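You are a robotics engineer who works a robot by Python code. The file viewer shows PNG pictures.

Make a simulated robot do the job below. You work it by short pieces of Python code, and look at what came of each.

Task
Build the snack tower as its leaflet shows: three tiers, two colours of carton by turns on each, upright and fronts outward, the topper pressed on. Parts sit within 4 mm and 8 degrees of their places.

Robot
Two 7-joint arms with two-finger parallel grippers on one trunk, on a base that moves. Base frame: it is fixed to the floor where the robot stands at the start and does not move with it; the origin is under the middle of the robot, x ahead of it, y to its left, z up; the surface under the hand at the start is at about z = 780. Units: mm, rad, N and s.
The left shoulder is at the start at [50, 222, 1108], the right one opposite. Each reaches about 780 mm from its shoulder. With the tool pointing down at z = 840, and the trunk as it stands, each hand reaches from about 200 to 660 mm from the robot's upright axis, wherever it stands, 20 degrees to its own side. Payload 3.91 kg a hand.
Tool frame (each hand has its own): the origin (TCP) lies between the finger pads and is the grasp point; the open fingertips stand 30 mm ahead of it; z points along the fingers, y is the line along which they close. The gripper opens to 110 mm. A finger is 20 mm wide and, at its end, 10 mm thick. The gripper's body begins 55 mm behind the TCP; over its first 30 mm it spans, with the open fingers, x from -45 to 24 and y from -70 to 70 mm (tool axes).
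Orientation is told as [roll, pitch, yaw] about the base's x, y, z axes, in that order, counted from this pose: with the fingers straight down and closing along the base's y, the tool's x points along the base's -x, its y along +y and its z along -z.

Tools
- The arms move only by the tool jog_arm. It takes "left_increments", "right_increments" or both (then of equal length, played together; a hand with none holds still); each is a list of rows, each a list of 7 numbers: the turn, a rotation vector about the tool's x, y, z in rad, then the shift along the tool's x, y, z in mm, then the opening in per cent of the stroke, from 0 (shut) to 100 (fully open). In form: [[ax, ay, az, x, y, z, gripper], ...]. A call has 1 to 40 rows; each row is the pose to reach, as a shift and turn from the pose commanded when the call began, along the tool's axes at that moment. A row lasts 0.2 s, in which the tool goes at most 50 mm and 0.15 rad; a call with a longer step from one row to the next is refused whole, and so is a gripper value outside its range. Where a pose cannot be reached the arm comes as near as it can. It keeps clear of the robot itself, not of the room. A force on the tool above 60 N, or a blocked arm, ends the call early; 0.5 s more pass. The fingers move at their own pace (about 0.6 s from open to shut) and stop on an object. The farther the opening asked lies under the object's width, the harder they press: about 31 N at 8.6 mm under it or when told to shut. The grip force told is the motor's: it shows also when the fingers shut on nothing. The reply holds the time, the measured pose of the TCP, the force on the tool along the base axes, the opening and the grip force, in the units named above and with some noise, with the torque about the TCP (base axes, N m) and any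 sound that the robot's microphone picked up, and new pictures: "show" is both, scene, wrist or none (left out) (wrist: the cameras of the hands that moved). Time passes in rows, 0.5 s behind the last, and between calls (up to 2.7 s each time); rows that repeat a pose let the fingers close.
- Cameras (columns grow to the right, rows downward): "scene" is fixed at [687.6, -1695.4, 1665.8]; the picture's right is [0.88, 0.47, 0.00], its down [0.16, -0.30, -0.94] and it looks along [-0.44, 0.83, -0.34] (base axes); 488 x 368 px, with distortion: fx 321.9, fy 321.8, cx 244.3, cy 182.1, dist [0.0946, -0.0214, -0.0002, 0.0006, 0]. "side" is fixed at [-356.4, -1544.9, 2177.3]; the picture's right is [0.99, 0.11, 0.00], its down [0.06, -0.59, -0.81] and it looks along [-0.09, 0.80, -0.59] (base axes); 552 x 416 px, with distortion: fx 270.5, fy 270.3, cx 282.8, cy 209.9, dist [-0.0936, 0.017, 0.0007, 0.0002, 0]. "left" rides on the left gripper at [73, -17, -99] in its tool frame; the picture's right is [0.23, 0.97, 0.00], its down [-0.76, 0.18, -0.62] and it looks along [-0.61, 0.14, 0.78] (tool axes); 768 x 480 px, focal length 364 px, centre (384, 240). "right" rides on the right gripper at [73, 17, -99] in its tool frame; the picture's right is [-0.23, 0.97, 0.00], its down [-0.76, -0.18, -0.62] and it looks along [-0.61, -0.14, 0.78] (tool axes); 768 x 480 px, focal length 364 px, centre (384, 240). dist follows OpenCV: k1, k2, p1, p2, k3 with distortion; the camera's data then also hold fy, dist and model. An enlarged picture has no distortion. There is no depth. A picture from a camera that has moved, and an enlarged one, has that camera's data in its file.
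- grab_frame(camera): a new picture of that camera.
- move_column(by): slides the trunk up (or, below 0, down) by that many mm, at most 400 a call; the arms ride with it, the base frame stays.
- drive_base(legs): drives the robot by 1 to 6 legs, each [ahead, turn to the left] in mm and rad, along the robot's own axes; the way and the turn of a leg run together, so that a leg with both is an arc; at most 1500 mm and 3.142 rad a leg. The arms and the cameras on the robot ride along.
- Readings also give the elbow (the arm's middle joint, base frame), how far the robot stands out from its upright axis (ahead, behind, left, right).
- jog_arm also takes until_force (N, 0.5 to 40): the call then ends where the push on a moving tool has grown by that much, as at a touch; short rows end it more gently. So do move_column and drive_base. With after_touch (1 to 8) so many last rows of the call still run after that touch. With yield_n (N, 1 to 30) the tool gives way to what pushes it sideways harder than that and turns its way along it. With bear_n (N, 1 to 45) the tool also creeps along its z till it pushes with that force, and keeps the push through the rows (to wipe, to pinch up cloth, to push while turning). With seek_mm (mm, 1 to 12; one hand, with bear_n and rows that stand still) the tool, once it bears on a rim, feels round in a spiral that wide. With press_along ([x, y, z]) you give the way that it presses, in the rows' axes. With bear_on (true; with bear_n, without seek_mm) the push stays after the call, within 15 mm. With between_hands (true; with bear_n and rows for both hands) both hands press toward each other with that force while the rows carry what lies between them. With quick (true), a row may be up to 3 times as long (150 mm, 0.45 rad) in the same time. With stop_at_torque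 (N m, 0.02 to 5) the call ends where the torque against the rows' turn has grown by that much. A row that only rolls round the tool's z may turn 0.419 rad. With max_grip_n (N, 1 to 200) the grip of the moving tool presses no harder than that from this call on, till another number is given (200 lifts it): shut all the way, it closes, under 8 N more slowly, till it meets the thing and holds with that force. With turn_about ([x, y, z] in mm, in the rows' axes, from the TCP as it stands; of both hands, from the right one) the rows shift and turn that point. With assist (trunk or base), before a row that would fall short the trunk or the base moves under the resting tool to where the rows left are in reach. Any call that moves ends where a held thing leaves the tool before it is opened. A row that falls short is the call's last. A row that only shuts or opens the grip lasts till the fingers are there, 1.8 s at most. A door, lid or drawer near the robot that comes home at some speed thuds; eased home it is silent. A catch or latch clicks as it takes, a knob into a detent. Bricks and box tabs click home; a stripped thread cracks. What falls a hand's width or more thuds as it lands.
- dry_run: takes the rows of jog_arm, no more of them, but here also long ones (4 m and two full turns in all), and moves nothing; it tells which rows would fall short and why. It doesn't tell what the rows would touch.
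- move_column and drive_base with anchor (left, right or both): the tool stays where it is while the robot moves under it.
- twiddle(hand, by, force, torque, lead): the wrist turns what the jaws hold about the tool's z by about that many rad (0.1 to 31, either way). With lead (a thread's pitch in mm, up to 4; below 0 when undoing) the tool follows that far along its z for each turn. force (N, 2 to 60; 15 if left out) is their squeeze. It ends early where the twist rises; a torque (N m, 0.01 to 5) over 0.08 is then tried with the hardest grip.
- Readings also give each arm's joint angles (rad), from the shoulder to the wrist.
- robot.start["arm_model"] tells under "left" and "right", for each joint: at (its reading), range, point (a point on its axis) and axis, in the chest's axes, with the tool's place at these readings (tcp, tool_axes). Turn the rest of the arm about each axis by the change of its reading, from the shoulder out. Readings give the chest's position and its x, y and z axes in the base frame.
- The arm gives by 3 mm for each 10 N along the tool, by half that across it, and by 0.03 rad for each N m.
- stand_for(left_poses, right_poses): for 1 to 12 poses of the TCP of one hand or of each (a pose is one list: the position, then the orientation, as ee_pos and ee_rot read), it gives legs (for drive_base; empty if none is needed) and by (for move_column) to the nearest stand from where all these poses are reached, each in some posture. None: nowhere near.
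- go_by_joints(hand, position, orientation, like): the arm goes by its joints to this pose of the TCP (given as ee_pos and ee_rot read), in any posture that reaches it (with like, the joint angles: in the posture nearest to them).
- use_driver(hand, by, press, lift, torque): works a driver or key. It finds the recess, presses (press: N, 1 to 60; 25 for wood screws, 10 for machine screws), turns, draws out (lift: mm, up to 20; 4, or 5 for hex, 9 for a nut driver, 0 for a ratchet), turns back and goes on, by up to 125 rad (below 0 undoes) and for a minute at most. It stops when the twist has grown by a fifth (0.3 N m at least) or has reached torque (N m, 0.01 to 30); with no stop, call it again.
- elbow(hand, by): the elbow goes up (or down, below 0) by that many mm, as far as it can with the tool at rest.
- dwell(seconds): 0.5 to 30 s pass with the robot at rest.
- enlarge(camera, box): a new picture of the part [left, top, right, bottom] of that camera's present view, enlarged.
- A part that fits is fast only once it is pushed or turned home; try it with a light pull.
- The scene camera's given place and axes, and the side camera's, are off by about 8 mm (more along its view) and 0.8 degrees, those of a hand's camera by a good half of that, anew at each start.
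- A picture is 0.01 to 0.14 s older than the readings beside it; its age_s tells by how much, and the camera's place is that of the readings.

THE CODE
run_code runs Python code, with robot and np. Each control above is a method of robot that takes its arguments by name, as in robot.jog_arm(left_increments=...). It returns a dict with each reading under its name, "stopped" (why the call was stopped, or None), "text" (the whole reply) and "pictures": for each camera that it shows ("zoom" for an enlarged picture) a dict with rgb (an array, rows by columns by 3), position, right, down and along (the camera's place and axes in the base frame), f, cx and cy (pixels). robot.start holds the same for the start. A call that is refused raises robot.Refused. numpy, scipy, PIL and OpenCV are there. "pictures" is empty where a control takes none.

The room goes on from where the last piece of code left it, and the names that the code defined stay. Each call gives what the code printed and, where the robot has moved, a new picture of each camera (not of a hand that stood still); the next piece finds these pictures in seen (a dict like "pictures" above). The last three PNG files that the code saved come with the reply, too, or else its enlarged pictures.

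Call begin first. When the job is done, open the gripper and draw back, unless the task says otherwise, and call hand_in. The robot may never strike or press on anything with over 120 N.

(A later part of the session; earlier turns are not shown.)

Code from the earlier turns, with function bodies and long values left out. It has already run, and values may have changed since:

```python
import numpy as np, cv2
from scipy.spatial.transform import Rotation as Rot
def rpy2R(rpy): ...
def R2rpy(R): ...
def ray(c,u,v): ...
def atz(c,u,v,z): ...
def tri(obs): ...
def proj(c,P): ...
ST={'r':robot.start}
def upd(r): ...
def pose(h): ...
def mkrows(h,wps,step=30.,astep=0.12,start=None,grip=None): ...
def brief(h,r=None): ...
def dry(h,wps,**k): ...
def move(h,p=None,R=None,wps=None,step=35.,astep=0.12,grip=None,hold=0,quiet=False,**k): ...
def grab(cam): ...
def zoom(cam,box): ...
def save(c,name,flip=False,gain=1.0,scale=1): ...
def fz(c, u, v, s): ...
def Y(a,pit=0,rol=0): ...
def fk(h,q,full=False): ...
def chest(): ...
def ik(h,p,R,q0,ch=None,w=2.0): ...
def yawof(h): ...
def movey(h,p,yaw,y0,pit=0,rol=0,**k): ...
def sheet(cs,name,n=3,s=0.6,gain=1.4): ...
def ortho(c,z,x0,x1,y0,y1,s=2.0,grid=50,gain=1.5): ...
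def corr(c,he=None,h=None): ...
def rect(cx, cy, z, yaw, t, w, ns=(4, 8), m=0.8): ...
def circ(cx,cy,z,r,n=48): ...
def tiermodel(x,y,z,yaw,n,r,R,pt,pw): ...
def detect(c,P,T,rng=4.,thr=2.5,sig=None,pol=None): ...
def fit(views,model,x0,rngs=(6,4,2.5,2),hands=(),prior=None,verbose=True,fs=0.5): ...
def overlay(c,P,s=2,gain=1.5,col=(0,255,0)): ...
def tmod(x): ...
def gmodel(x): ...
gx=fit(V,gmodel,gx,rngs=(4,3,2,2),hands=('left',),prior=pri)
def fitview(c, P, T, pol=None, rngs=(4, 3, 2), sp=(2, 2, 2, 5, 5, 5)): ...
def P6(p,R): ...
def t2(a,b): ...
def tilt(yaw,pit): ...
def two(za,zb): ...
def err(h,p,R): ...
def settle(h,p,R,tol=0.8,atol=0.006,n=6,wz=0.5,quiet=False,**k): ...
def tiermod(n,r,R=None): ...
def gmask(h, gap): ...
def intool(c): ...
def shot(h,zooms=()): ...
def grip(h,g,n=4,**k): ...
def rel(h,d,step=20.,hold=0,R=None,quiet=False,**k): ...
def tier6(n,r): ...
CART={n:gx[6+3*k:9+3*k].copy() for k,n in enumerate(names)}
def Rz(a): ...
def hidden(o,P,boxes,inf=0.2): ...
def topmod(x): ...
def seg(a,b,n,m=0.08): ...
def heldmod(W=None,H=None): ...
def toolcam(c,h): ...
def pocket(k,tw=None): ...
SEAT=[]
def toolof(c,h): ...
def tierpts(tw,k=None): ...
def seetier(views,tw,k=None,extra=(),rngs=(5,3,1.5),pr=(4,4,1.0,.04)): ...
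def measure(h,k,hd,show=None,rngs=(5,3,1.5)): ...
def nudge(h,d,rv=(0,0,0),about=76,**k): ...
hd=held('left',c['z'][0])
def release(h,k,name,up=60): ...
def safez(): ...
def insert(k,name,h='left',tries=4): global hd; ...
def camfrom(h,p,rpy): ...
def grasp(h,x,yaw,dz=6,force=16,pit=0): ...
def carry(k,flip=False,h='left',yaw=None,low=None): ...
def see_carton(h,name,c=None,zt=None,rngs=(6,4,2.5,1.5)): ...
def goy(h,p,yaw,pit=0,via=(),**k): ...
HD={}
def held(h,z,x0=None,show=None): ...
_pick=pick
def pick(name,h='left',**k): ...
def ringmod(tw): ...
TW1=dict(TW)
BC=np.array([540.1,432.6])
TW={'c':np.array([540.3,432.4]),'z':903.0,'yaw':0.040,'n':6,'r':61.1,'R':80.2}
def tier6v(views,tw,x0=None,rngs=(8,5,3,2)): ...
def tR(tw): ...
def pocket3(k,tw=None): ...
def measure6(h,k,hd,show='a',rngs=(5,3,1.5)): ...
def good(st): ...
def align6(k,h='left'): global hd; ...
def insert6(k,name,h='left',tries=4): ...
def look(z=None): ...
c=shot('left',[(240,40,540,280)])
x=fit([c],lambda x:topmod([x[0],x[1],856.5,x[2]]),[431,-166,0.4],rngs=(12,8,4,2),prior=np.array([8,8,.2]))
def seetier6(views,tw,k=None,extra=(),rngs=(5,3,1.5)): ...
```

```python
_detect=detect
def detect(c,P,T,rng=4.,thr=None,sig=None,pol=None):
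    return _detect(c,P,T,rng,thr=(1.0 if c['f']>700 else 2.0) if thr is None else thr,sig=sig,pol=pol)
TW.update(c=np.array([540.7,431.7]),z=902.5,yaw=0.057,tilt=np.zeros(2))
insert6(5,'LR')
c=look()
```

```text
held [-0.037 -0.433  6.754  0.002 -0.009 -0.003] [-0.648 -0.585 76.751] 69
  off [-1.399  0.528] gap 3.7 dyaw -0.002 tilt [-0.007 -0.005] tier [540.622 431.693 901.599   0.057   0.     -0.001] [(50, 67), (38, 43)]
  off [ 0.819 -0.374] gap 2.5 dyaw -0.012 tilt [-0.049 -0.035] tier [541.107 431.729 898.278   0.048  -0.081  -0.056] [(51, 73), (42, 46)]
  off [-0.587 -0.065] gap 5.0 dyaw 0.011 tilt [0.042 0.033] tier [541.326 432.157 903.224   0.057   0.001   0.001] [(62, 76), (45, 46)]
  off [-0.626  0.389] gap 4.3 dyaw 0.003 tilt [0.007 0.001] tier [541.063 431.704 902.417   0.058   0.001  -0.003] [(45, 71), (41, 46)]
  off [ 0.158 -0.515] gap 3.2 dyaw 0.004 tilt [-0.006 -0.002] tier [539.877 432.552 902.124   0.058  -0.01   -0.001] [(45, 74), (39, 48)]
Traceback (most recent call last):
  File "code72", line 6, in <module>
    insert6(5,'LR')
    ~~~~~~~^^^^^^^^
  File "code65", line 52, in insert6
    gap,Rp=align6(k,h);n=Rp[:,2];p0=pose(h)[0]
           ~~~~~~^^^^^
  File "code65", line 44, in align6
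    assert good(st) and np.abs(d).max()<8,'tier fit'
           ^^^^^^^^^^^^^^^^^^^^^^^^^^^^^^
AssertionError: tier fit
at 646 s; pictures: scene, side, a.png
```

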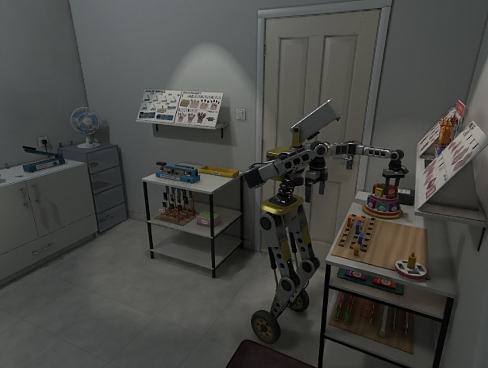

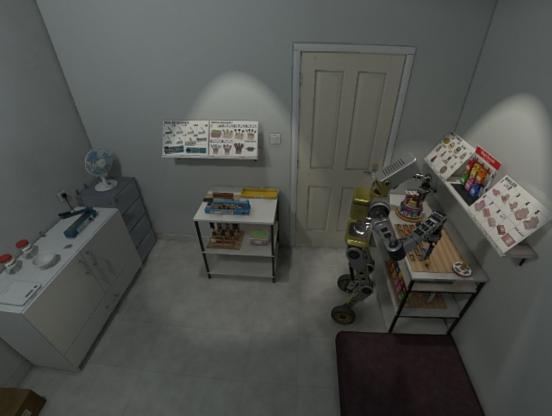

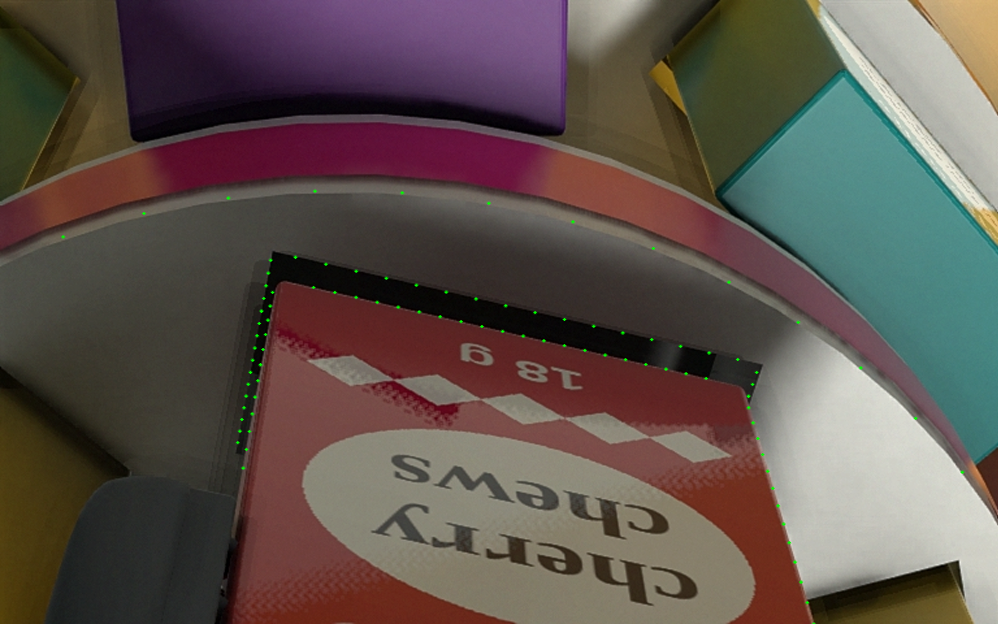

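```python
def good(st): return st[0][0]>0.5*st[0][1] and st[1][0]>0.7*st[1][1] and st[1][0]>15
_s6=seetier6
def seetier6(views,tw,k=None,extra=(),rngs=(5,3,1.5)):
    x,P,st=_s6(views,tw,k,extra,rngs)
    if k is not None and np.abs(x[4:6]).max()>0.012 and st[0][0]<75:
        x4,P,st=seetier(views,dict(tw),k,extra,rngs);x=np.r_[x4,0,0]
    return x,P,st
TW.update(c=np.array([540.5,432.0]),z=902.5,yaw=0.057,tilt=np.zeros(2))
insert6(5,'LR')
c=look()
```

```text
held [-0.005 -0.414  6.739  0.002 -0.009 -0.004] [-0.634 -0.576 76.736] 72
  off [ 0.119 -0.519] gap 3.3 dyaw 0.004 tilt [-0.001 -0.001] tier [539.74  432.639 902.576   0.06    0.      0.   ] [(50, 73), (45, 45)]
  off [ 0.924 -0.052] gap -6.7 dyaw 0.003 tilt [0.002 0.   ] tier [541.744 432.532 904.237   0.057   0.004   0.002] [(50, 77), (38, 45)]
depth 20.1 [-0.1, 0.8, 0.1]
left pos [576.7, 381.3, 958.4] rot [0.005, 0.008, 2.145] F [-0.2, -0.9, 0.0] gap 50.7 gf 0.1 stop None
[542.39  433.309 902.06    0.06    0.003  -0.003] [(20, 21), (21, 21)]
at 660 s; pictures: scene, left, side, a.png, b.png
```

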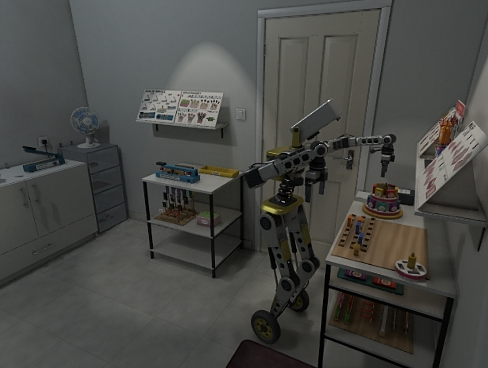

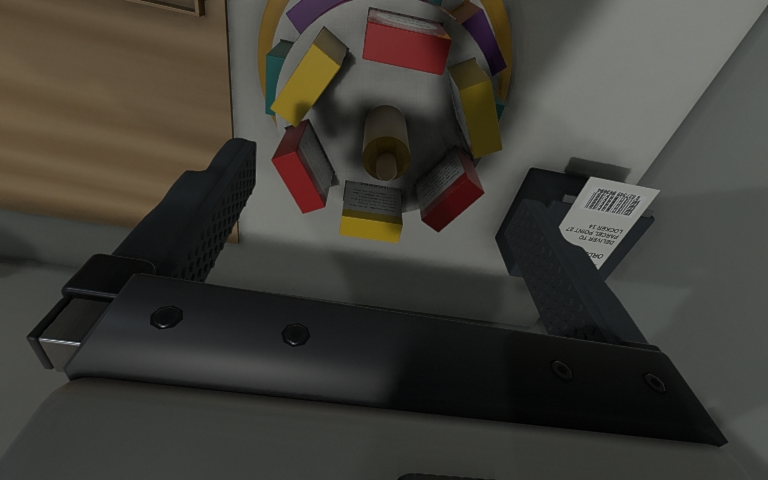

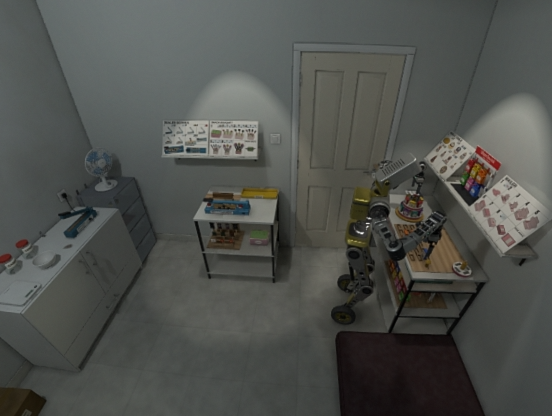

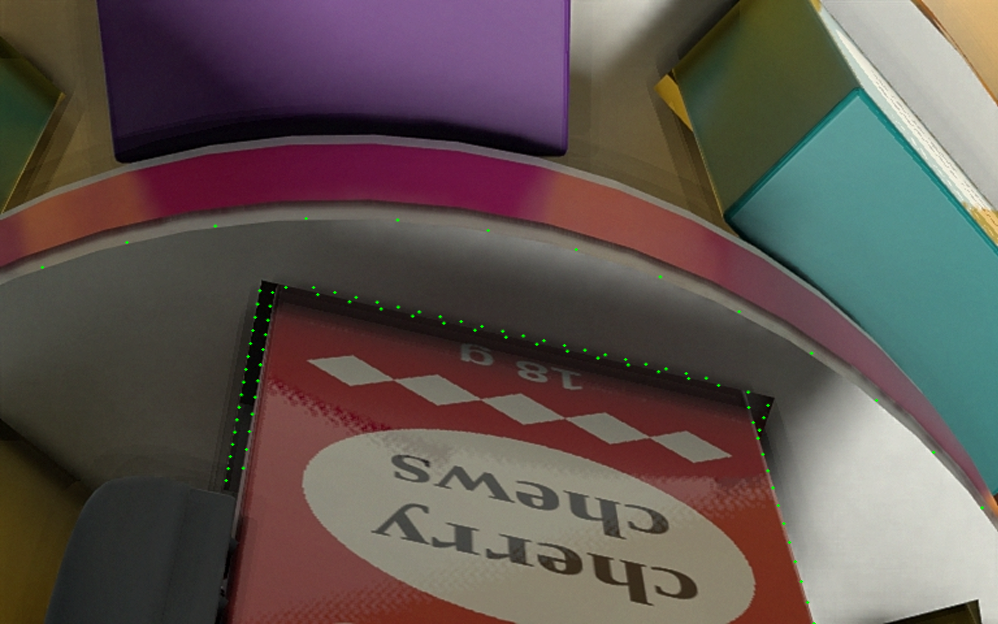

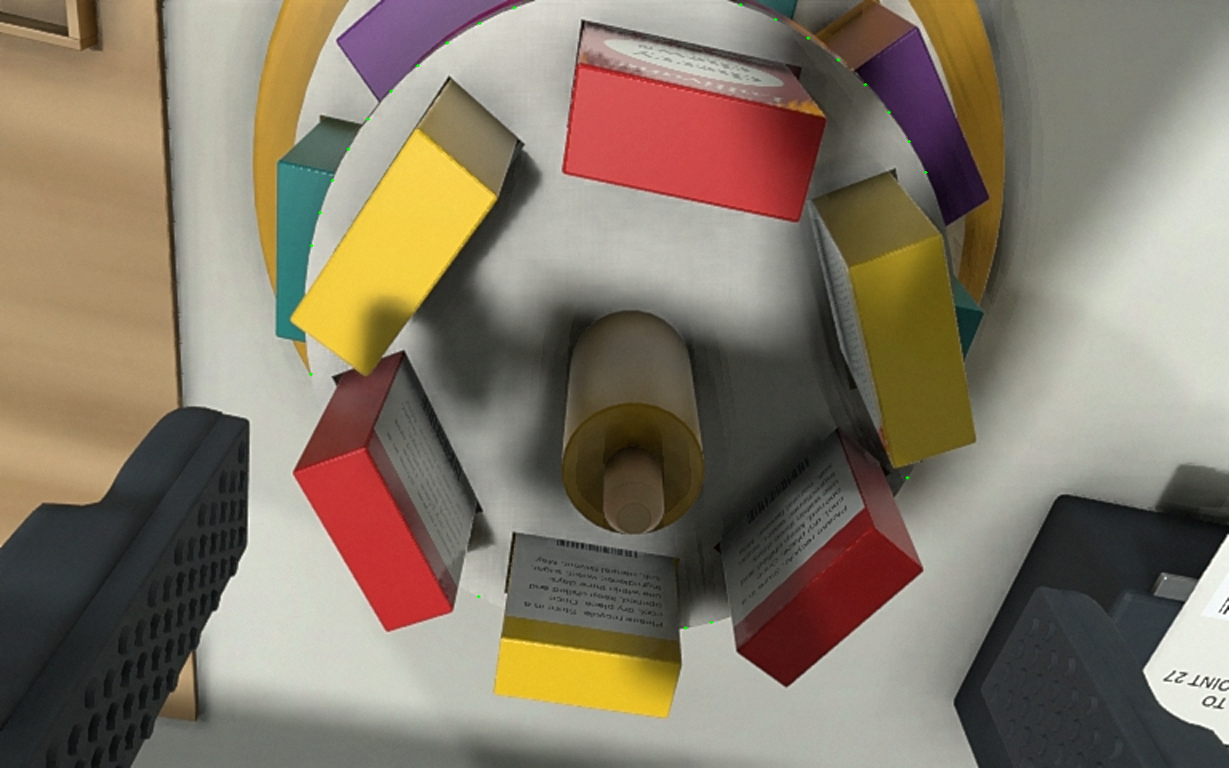

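```python
def checkring(views,tw,ks=None):
    for k in ks or range(tw['n']):
        pk,a=pocket(k,tw)
        x=fit(views,topmod,[*pk,tw['z']+49,a],rngs=(5,3,2),prior=np.array([4,4,4,.1]),verbose=False)
        print(k,'top',x[:3],'off',Rz(a)[:2,:2].T@(x[:2]-pk),'dz %.1f dyaw %.3f'%(x[2]-tw['z']-49,x[3]-a))
checkring([c['z'][0]],TW)
print('peg',atz(corr(c['z'][0]),635/1.6,515/1.6,977.5))
TW2=dict(TW,c=np.array([540.8,432.3]),z=902.8,yaw=0.058,tilt=np.zeros(2))
goy('left',(530,120,1000),0,via=[(520,280,1060)],grip=60)
r=upd(robot.drive_base(legs=[[0,-0.27]]));print(r['stopped'],r['robot x, y, heading'],r['left_ee_pos'])
T3=gx[70:72].copy();Y3=-0.6;RT=Y(Y3,-0.55);u=np.array([np.cos(Y3),np.sin(Y3)]);pre=np.r_[T3-u*50,925]
dry('left',[(pre,RT),((*T3,850),RT),((*T3,875),RT),((650,-60,880),RT),((600,60,1000),RT)])
```

```text
0 top [602.397 436.62  952.383] off [-1.003 -0.272] dz 1.3 dyaw -0.000
1 top [569.091 487.653 952.423] off [-0.552  0.44 ] dz 1.4 dyaw 0.016
2 top [507.377 483.353 952.14 ] off [-0.046  1.664] dz 1.1 dyaw 0.007
3 top [480.694 428.457 952.358] off [0.776 1.166] dz 1.3 dyaw -0.007
4 top [513.872 378.138 951.568] off [ 1.    -0.816] dz 0.5 dyaw -0.004
5 top [578.299 381.615 949.497] off [1.825 1.502] dz -1.6 dyaw -0.004
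peg [541.645 433.052 977.5  ]
left pos [529.8, 117.6, 995.3] rot [0.007, 0.005, -0.002] F [0.2, 0.6, -0.4] gap 66.1 gf 0.1 stop None
None [67.9, -4.8, -0.458] [543.3, -7.1, 996.0]
every row is in reach
at 664 s; pictures: scene, right, left, side
```

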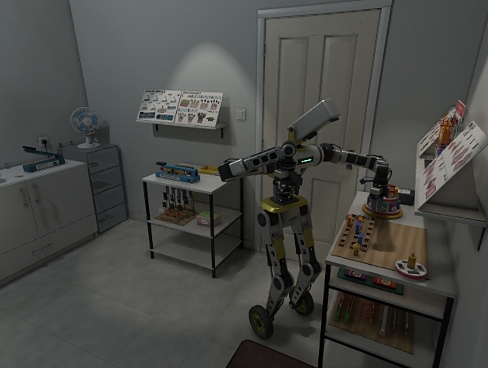

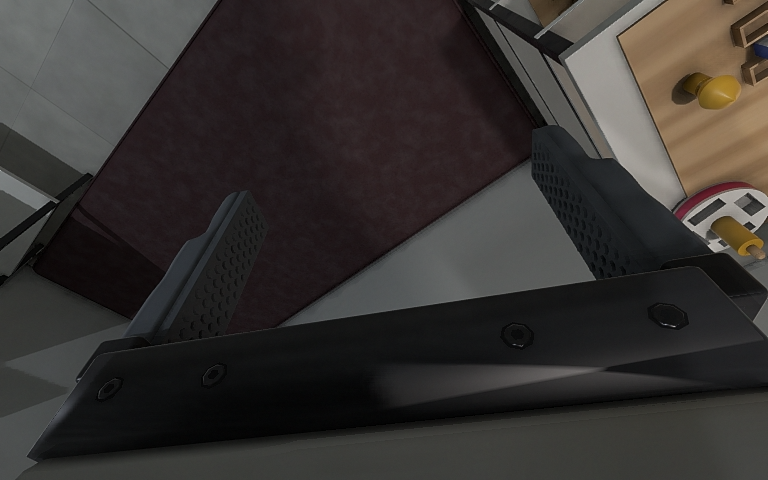

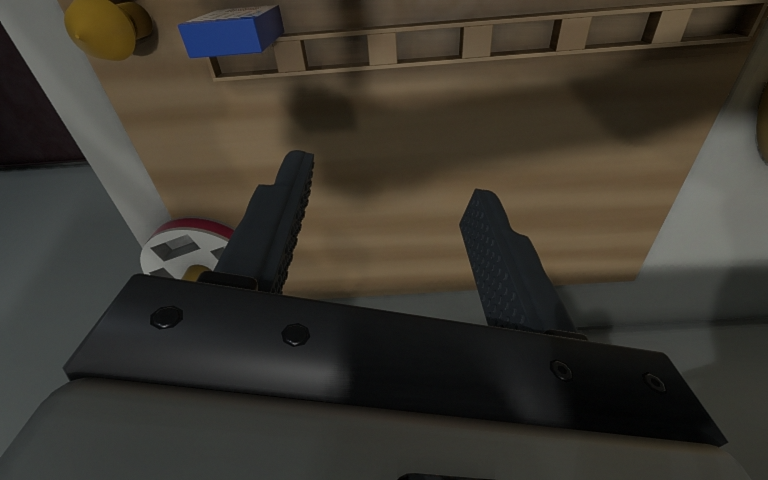

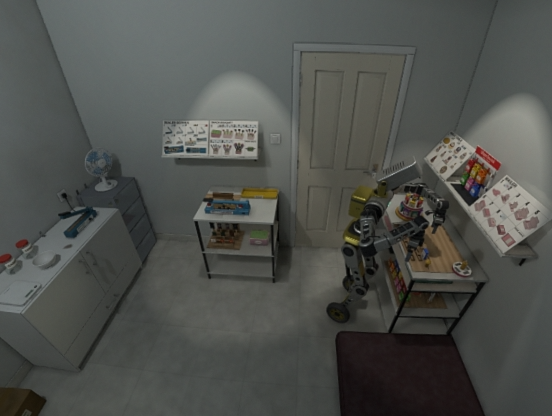

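```python
goy('left',pre,Y3,-0.55)
c=shot('left')
x=fit([c],tier6(4,40.3),[*T3,812,gx[72],0,0],rngs=(10,6,3,2),prior=np.array([10,10,2,.2,.01,.01]));print(x)
save(overlay(c,tier6(4,40.3)(x)[0])[:700],'a')
```

```text
left pos [694.1, -185.6, 922.2] rot [0.0, -0.551, -0.603] F [-0.3, 0.0, 0.0] gap 66.1 gf 0.0 stop None
n,med res [(80, 0.15)]
[ 730.616 -214.242  809.587    0.347   -0.003    0.   ]
at 666 s; pictures: scene, left, side, a.png
```

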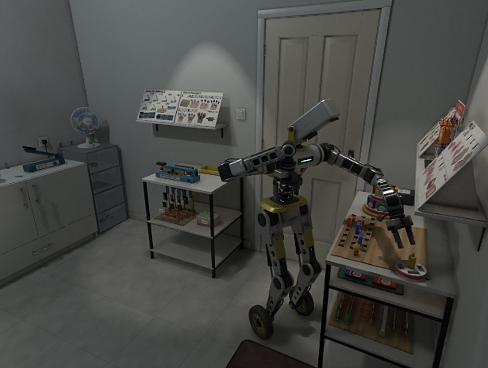

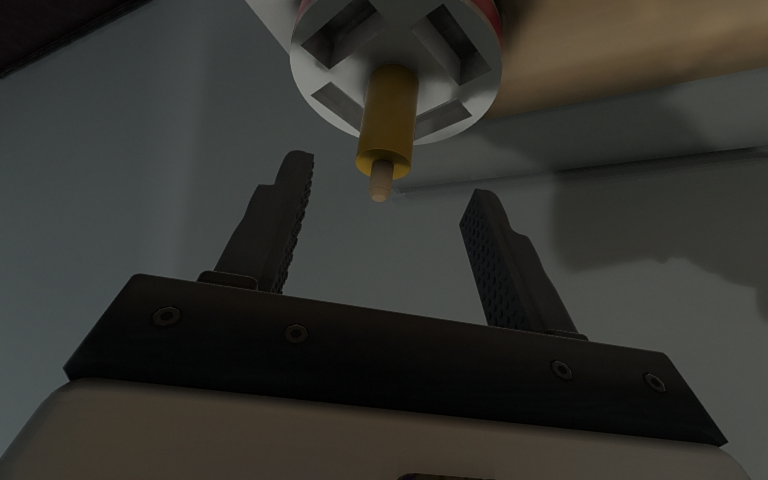

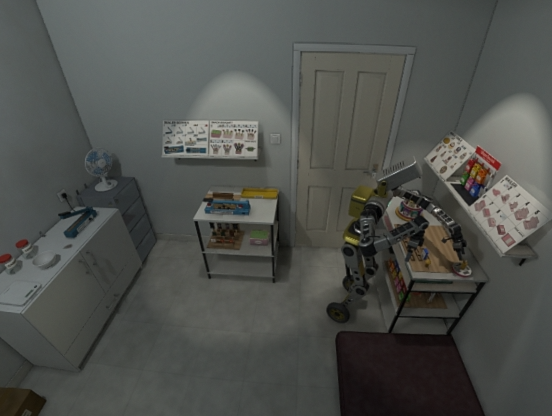

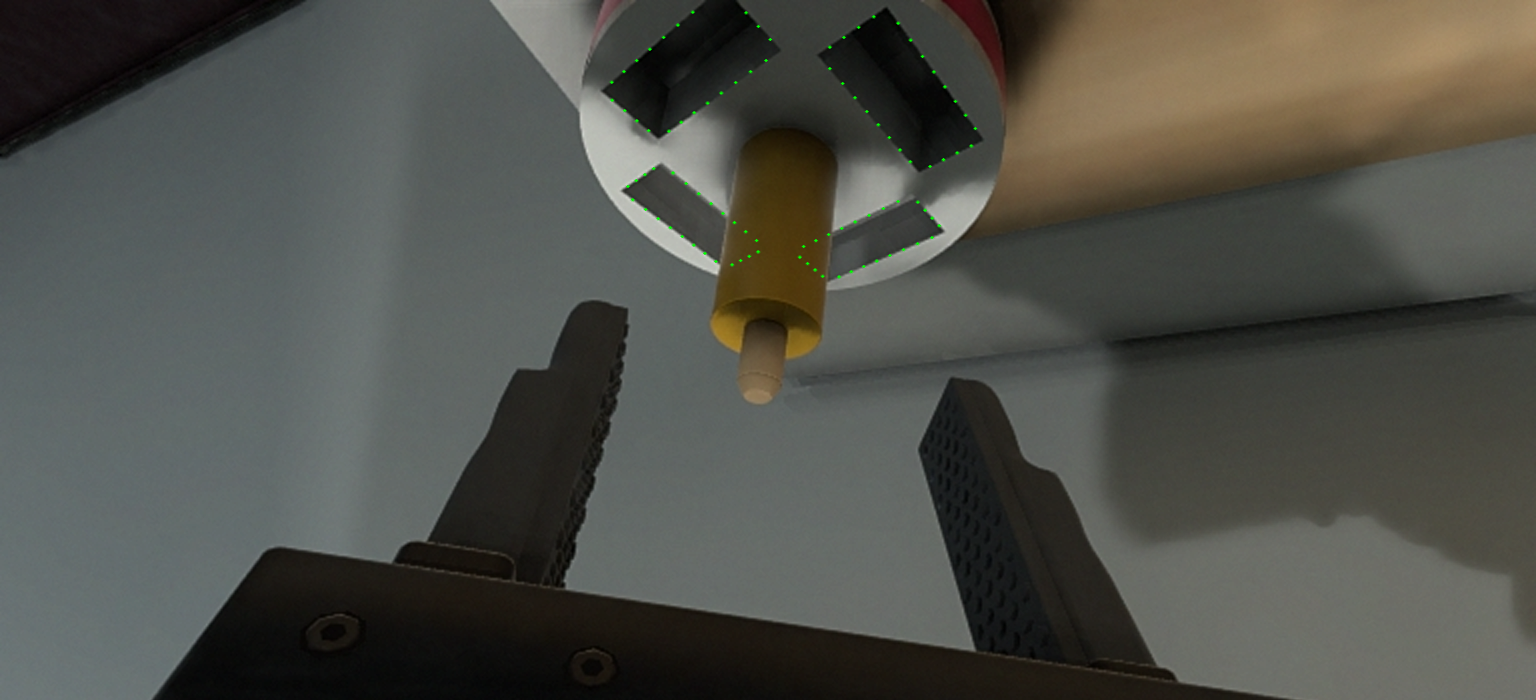

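```python
T3=x[:2].copy()
r=move('left',(*T3,848.5),RT,step=12,until_force=6);assert not r['stopped']
settle('left',(*T3,848.5),RT,tol=1.2)
c=shot('left')
x=fit([c],tier6(4,40.3),[*T3,810,0.35,0,0],rngs=(10,6,3,2),prior=np.array([10,10,2,.2,.01,.01]));print(x,c['tool'][0])
assert np.linalg.norm(x[:2]-c['tool'][0][:2])<3
r=grip('left',0,max_grip_n=200);assert 27<r['left_finger_gap']<31
rel('left',(0,0,25),step=6)
move('left',(660,-70,885),RT,step=20)
goy('left',(590,20,1000),-0.3,-0.55,step=25)
r=upd(robot.drive_base(legs=[[0,0.26]]));print(r['stopped'],r['robot x, y, heading'],r['left_ee_pos'],r['left_ee_rot'],r['left_finger_gap'])
c=shot('left');p=c['tool'][0];ty=0.347+yawof('left')+0.6
x=fit([c],tier6(4,40.3),[p[0],p[1],p[2]-38.5,ty,0,0],rngs=(10,6,3,2),prior=np.array([10,10,3,.2,.05,.05]));print(x,p,x[:3]-p,yawof('left'))
save(overlay(c,tier6(4,40.3)(x)[0])[:700],'a')
```

```text
left pos [730.2, -212.6, 853.4] rot [0.0, -0.555, -0.601] F [-0.9, 0.1, -1.3] gap 66.1 gf 0.0 stop None
settled 2 [ 730.8 -214.9  848.1] err [-0.184  0.658  0.4  ] [0.001 0.003 0.   ]
n,med res [(59, 0.19)]
[ 730.308 -213.551  810.132    0.35    -0.003   -0.002] [ 730.9 -214.7  848. ]
left pos [731.0, -214.6, 848.0] rot [0.001, -0.553, -0.601] F [0.2, 0.9, 0.1] gap 28.9 gf 31.0 stop None
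left pos [729.5, -215.1, 872.4] rot [0.001, -0.553, -0.601] F [-0.6, 0.3, -1.0] gap 28.9 gf 30.6 stop None
left pos [658.6, -68.1, 885.0] rot [-0.002, -0.547, -0.596] F [-0.7, 0.1, -0.8] gap 28.9 gf 30.5 stop None
left pos [589.6, 19.9, 999.1] rot [-0.003, -0.55, -0.296] F [1.0, 0.1, -0.2] gap 28.9 gf 30.6 stop None
None [66.6, 2.8, -0.211] [569.6, 148.6, 999.8] [-0.001, -0.549, -0.046] 28.9
n,med res [(69, 0.22)]
[569.204 147.435 963.085   0.905  -0.005   0.004] [566.8 149.2 998.4] [  2.404  -1.765 -35.315] -0.04399999999999999
at 681 s; pictures: scene, right, left, side, a.png
```

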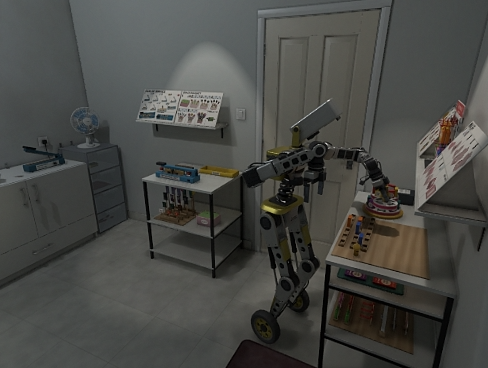

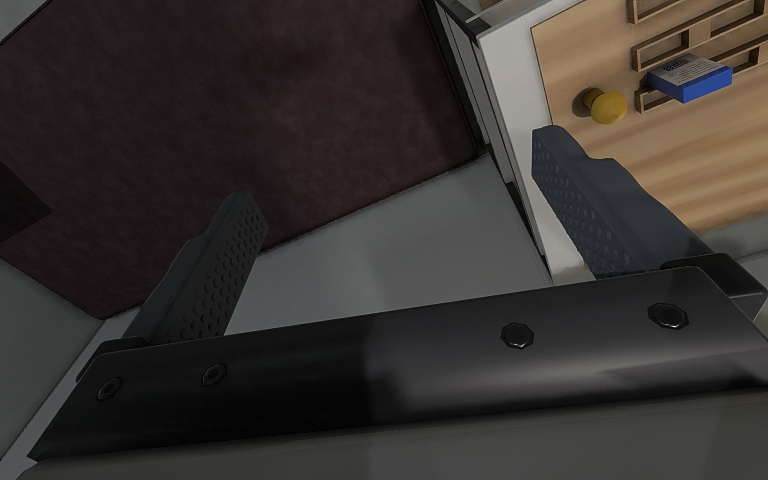

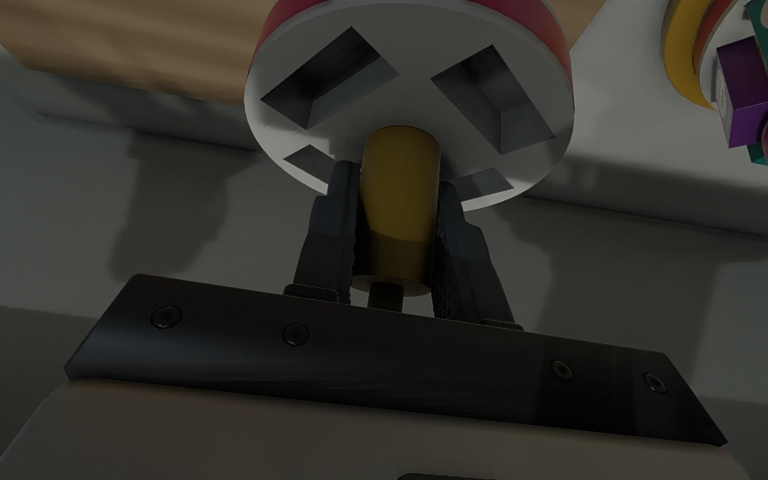

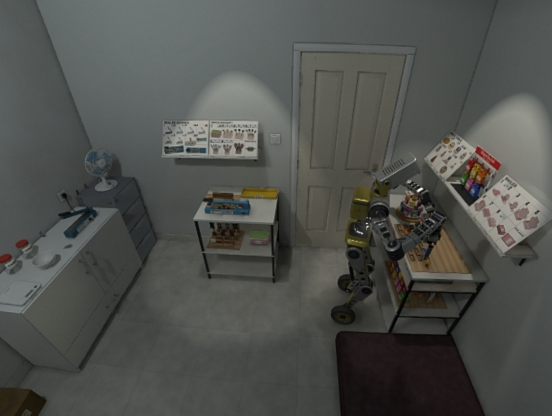

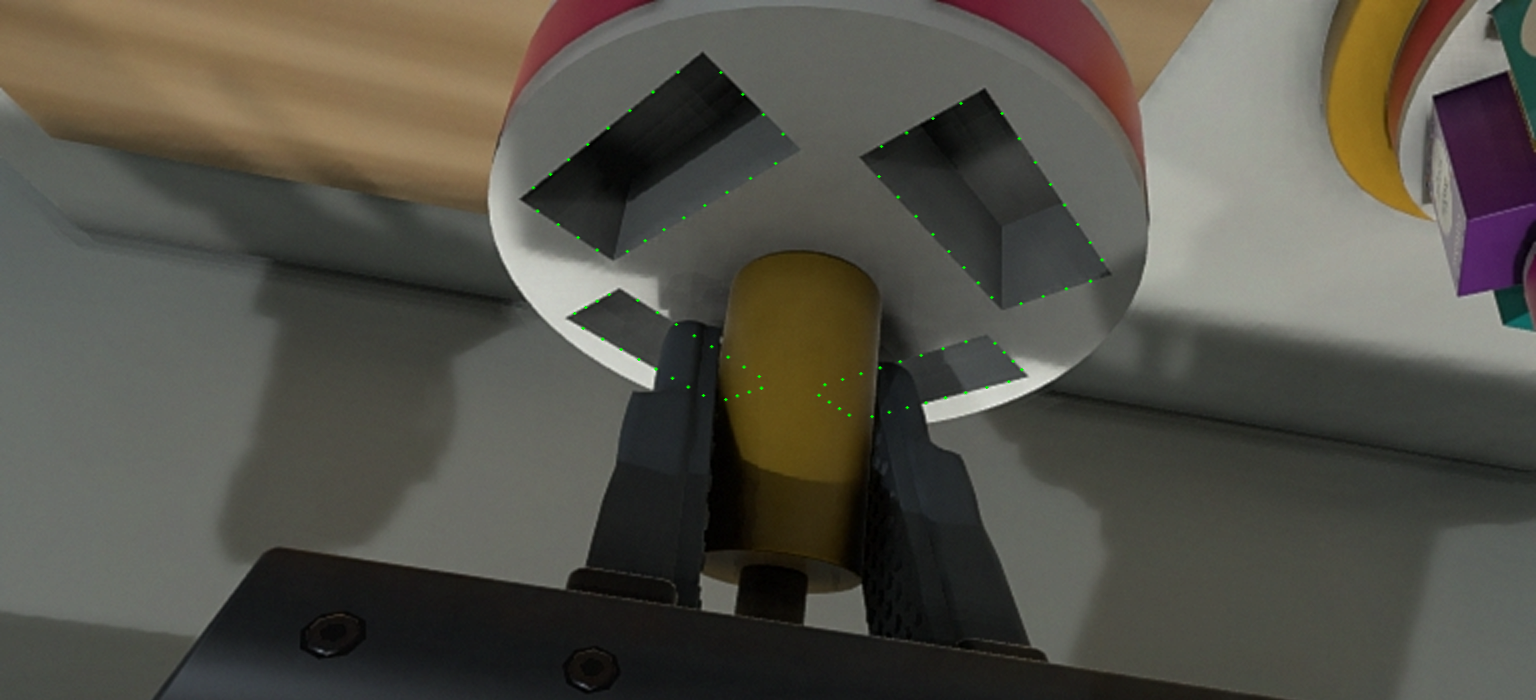

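```python
goy('left',(500,300,1065),0.55,-0.55,via=[(550,200,1065)],step=25,hold=2)
c=shot('left');p,Rt=toolof(c,'left');ty=0.905+yawof('left')+0.044
x=fit([c],tier6(4,40.3),[p[0],p[1],p[2]-37.5,ty,0,0],rngs=(10,6,3,2),prior=np.array([10,10,3,.2,.05,.05]));print(x,p,c['tool'][0],x[:3]-p,yawof('left'))
offT=Rt.T@(x[:3]-p);dyT=x[3]-yawof('left');print(offT,dyT)
save(overlay(c,np.vstack([tier6(4,40.3)(x)[0],ringmod(TW2),ringmod(TW1),circ(*BC,798.2,119.9,120)[0]]))[:700],'a')
```

```text
left pos [501.9, 301.5, 1066.3] rot [0.0, -0.552, 0.547] F [0.8, 1.4, -0.4] gap 28.9 gf 30.4 stop None
n,med res [(68, 0.22)]
[ 502.416  301.302 1028.581    1.497   -0.002   -0.002] [ 501.559  301.303 1065.791] [ 502.1  301.3 1066.4] [  0.858  -0.001 -37.21 ] 0.547
[18.89  -0.43  32.067] 0.9495328839573448
at 684 s; pictures: scene, left, side, a.png
```

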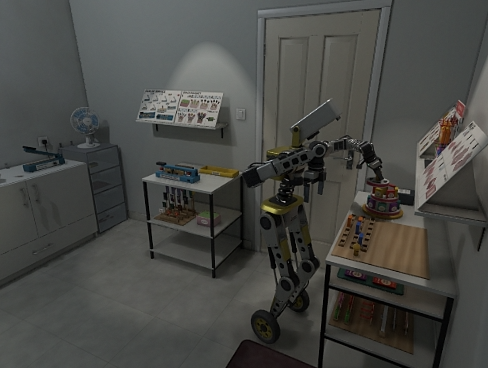

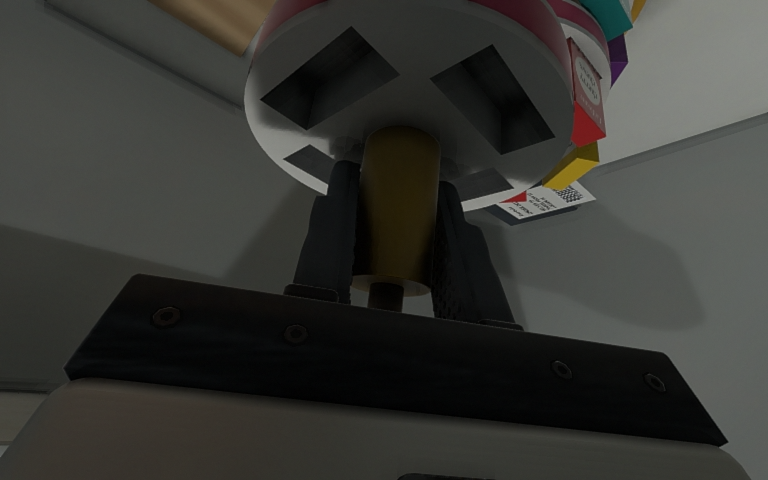

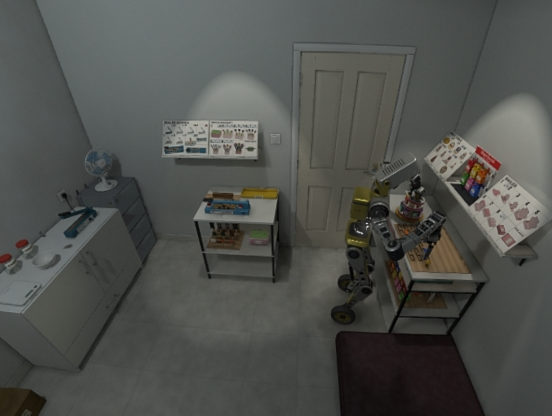

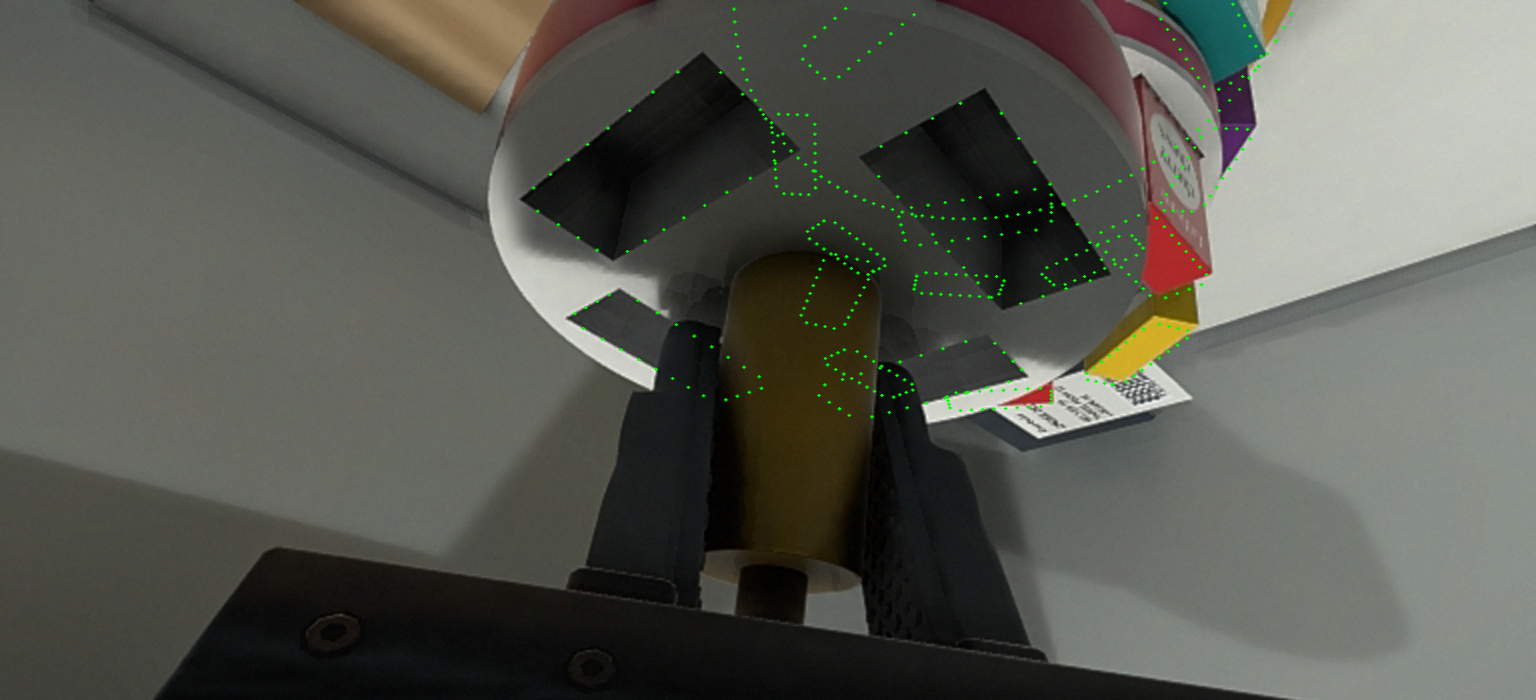

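```python
yw=np.pi/2+0.05-dyT;RT=Y(yw,-0.55);off=RT@offT;PC=np.array([540.8,432.4])
tg=np.r_[PC-off[:2],985+24-off[2]];print(tg,yw)
goy('left',(*tg[:2],1066),yw,-0.55,step=20)
settle('left',(*tg[:2],1066),RT,tol=2)
r=move('left',tg,RT,step=6,until_force=3);assert not r['stopped']
settle('left',tg,RT,tol=0.7,n=8)
r=rel('left',(0,0,-32),step=2,until_force=5);print('bottom at',pose('left')[0][2]+off[2]-24,r['left_moment'])
zb1=zoom('scene',[352,165,417,225]);save(zb1,'b',gain=1.6,scale=2)
```

```text
[ 540.018  432.328 1046.212] 0.6712634428375518
left pos [541.2, 429.3, 1064.9] rot [-0.001, -0.551, 0.672] F [-0.5, 0.4, 0.1] gap 28.9 gf 30.5 stop None
settled 1 [ 540.7  431.4 1066. ] err [-0.682  0.928  0.   ] [ 0.     0.003 -0.003]
left pos [539.3, 433.0, 1046.1] rot [0.0, -0.543, 0.672] F [0.3, -0.2, -1.3] gap 28.9 gf 30.6 stop None
settled 2 [ 540.1  432.1 1046. ] err [-0.082  0.228  0.212] [ 0.001  0.002 -0.001]
left pos [539.9, 432.7, 1018.6] rot [-0.003, -0.551, 0.673] F [0.3, -0.2, -0.3] gap 28.9 gf 31.0 stop stopped in row 16 (left hand): the force on the tool changed by as much as was asked; the commanded pose now lies on the row's line, as far along as the tool got
bottom at 957.3881595728876 [-0.05, -0.05, 0.0]
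at 692 s; pictures: scene, left, side, b.png
```

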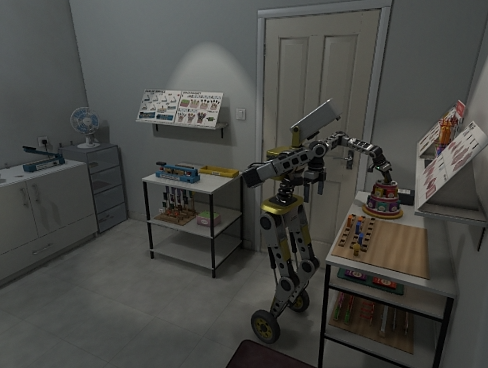

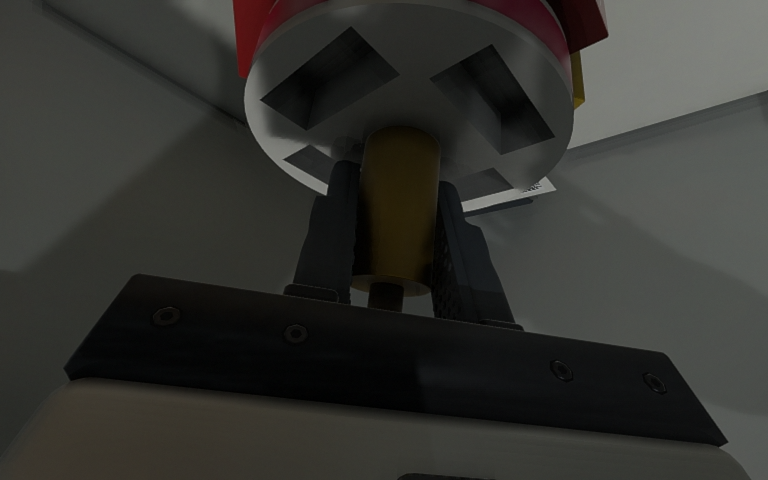

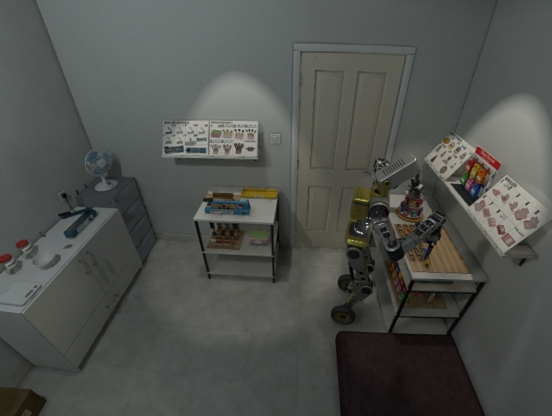

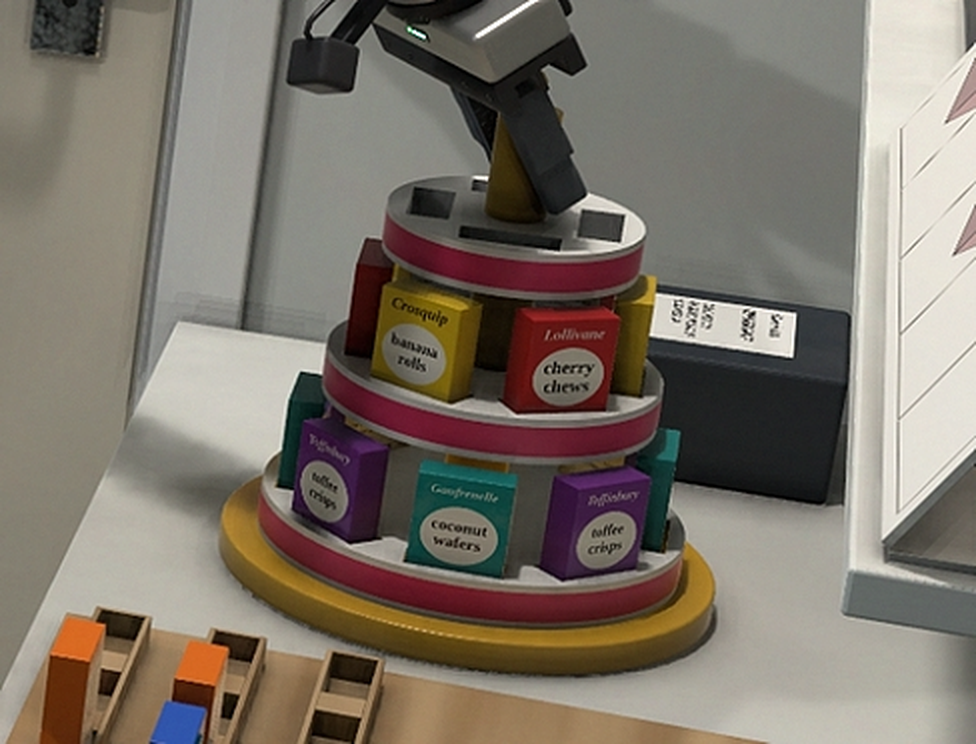

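```python
r=rel('left',(0,0,-6),step=1,until_force=10)
grip('left',50)
zt=pose('left')[1][:,2];rel('left',-zt*35+[0,0,45],step=15)
r=upd(robot.move_column(by=35));print(r['chest position'],r['trunk travel left (down, up)'],r['left_ee_pos'])
TW={'c':np.array([540.8,432.4]),'z':982.5,'yaw':0.05,'n':4,'r':40.3,'R':61.0,'tilt':np.zeros(2)};SEAT.clear()
c=look(1130);print(ST['r']['left_joint angles'],pose('left')[0])
```

```text
left pos [539.4, 433.2, 1018.7] rot [-0.007, -0.555, 0.674] F [0.5, -1.0, 3.0] gap 28.9 gf 31.3 stop stopped in row 6 (left hand): the force on the tool changed by as much as was asked; the commanded pose now lies on the row's line, as far along as the tool got
left pos [538.6, 434.3, 1017.8] rot [0.003, -0.551, 0.671] F [0.0, -0.9, 0.8] gap 54.8 gf 0.1 stop None
left pos [526.2, 421.7, 1095.2] rot [0.003, -0.551, 0.671] F [-0.1, 0.6, 0.1] gap 54.8 gf 0.1 stop None
[69.5, -0.9, 1228.1] [-471.0, 12.0] [525.6, 421.3, 1128.4]
[540.616 432.871 980.716   0.051  -0.001  -0.001] [(142, 143), (130, 143)]
[1.194, 1.538, -0.876, 1.637, 1.585, -1.885, 0.302] [ 520.5  427.8 1130.7]
at 700 s; pictures: scene, right, left, side, b.png
```

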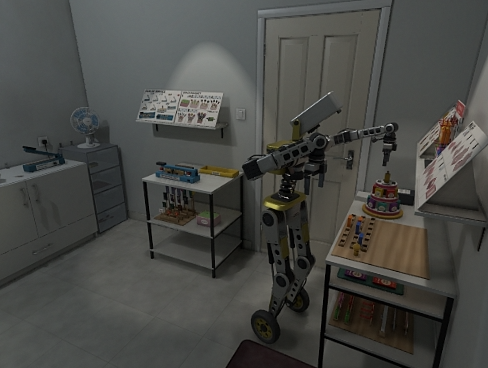

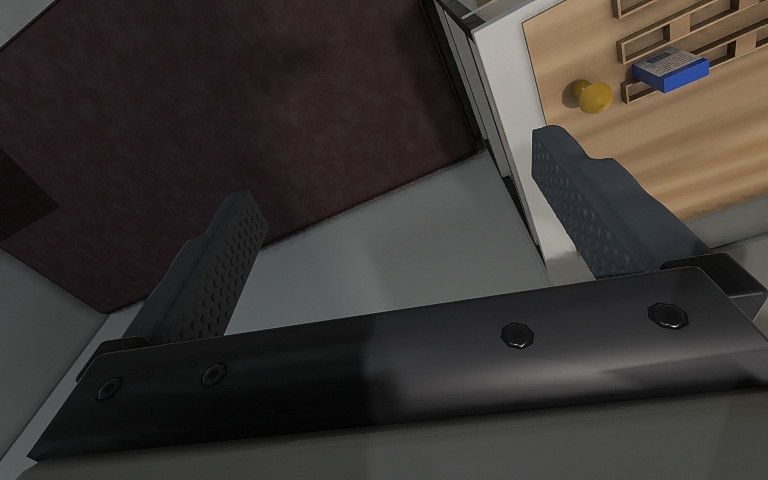

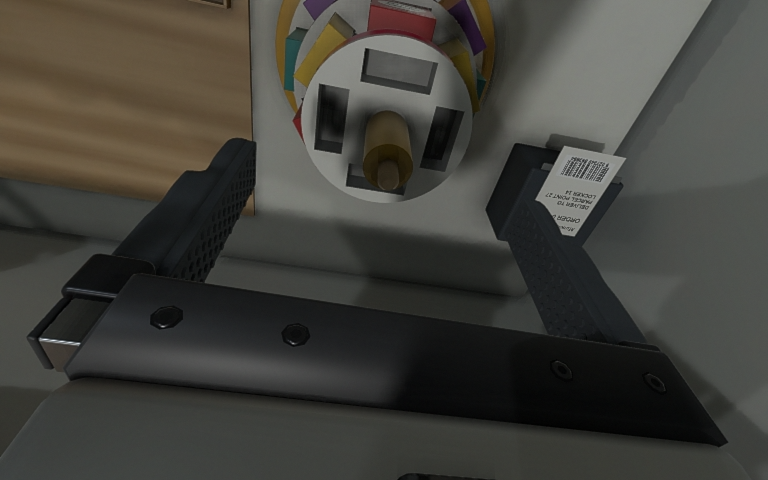

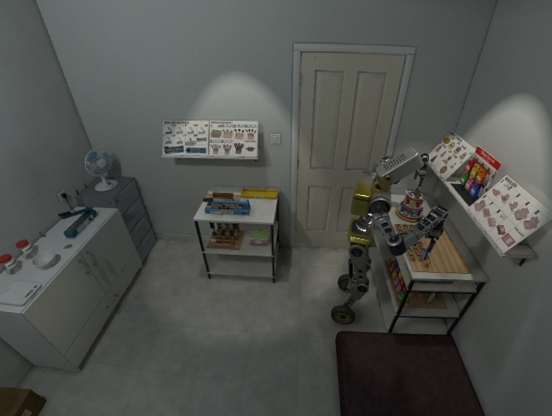

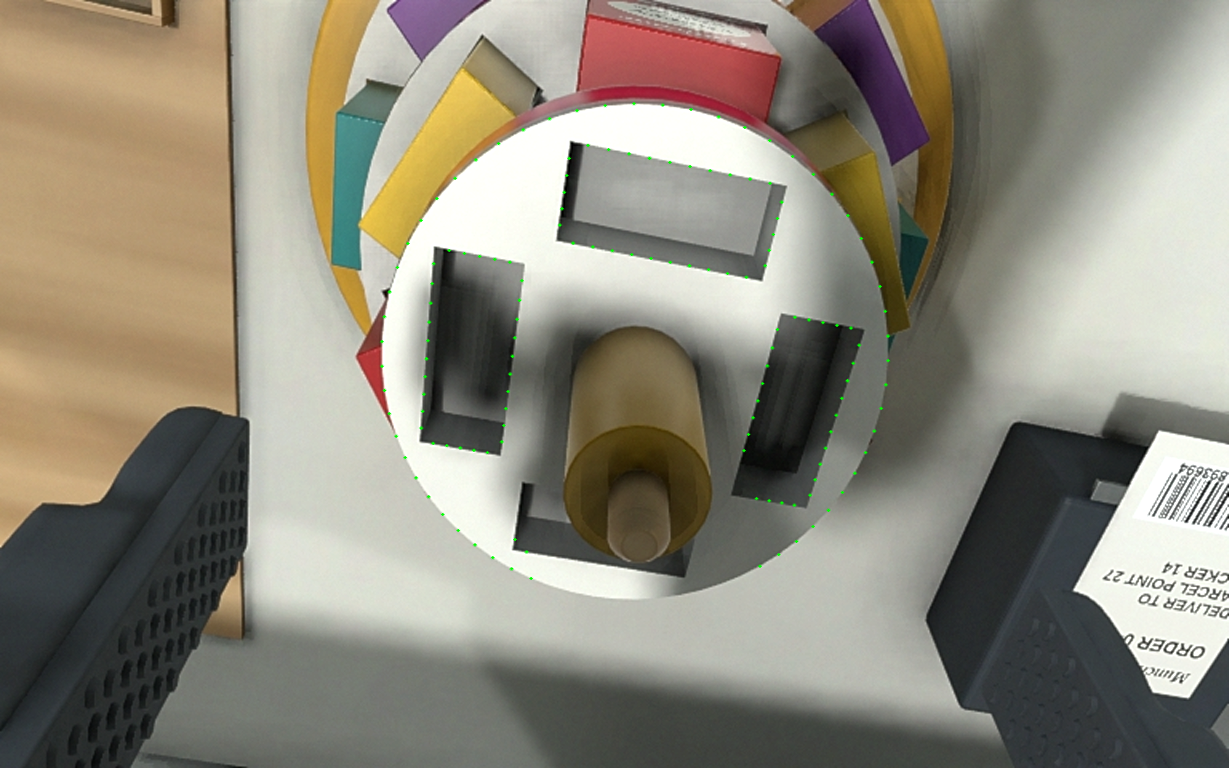

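```python
TW['z']=981.2
def align6(k,h='left'):
    global hd
    prev=ST.get('hd')
    c=shot(h,[(290,100,500,270)]);hd=held(h,c['z'][0]);print('held',hd[0],hd[1],hd[3])
    if hd[3]<62 and prev is not None and prev[3]>=62:
        print('  keep the fit made after the pick',prev[1]);hd=prev;HD[h]=prev[0]
    assert hd[3]>52
    d,gap,dy,tl,tw,st,Rp=measure6(h,k,hd,rngs=(7,3,1.5))
    for i in range(10):
        assert good(st) and np.abs(d).max()<8,'tier fit'
        TW.update(tw)
        if np.abs(d).max()<0.55 and abs(dy)<0.012 and 1<gap<6 and np.abs(tl).max()<0.02: return gap,Rp
        nudge(h,Rp@np.r_[d*(1 if np.abs(d).max()>2 else 0.7),(3.5-gap)*(1 if abs(gap-3.5)>3 else 0.5)],(tl+[0,0,dy])*0.8)
        d,gap,dy,tl,tw,st,Rp=measure6(h,k,hd)
    raise Exception('no alignment')
def pick(name,h='left',**k):
    _pick(name,h,**k);HD.pop(h,None)
    c=shot(h,[(290,100,500,270)]);o=held(h,c['z'][0]);print('in hand',o[0],o[1],o[3]);ST['pickpic']=c['z'][0];ST['hd']=o
CART['LB']=np.array([500.5,-104.5,-0.03])
pick('LB');save(ST['pickpic'],'b',gain=1.6,flip=True)
carry(0,flip=True,low=[(555,330,1120)]);gap,Rp=align6(0)
```

```text
LB seen [ 499.227 -105.395  856.5      0.043] moved [-1.273 -0.895] inl 40 / 40
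settled 3 [ 500.3 -104.8  863.4] err [-1.073 -0.595 -0.9  ] [ 0.001 -0.001  0.004]
left pos [500.4, -104.8, 863.6] rot [-0.001, 0.001, 0.039] F [-0.1, 0.1, 0.5] gap 43.6 gf 15.5 stop None
in hand [-1.077  0.143  9.168  0.003 -0.001 -0.004] [-1.113 -0.092 79.168] 72
held [-0.348 -0.36   8.084  0.003 -0.004 -0.008] [-0.649 -0.549 78.083] 68
  off [0.921 1.404] gap 13.9 dyaw -0.001 tilt [-0.001  0.007] tier [540.814 431.868 980.394   0.057  -0.001   0.001] [(66, 72), (13, 17)]
Traceback (most recent call last):
  File "code80", line 23, in <module>
    carry(0,flip=True,low=[(555,330,1120)]);gap,Rp=align6(0)
                                                   ~~~~~~^^^
  File "code80", line 12, in align6
    assert good(st) and np.abs(d).max()<8,'tier fit'
           ^^^^^^^^^^^^^^^^^^^^^^^^^^^^^^
AssertionError: tier fit
at 727 s; pictures: scene, left, side, b.png, a.png
```

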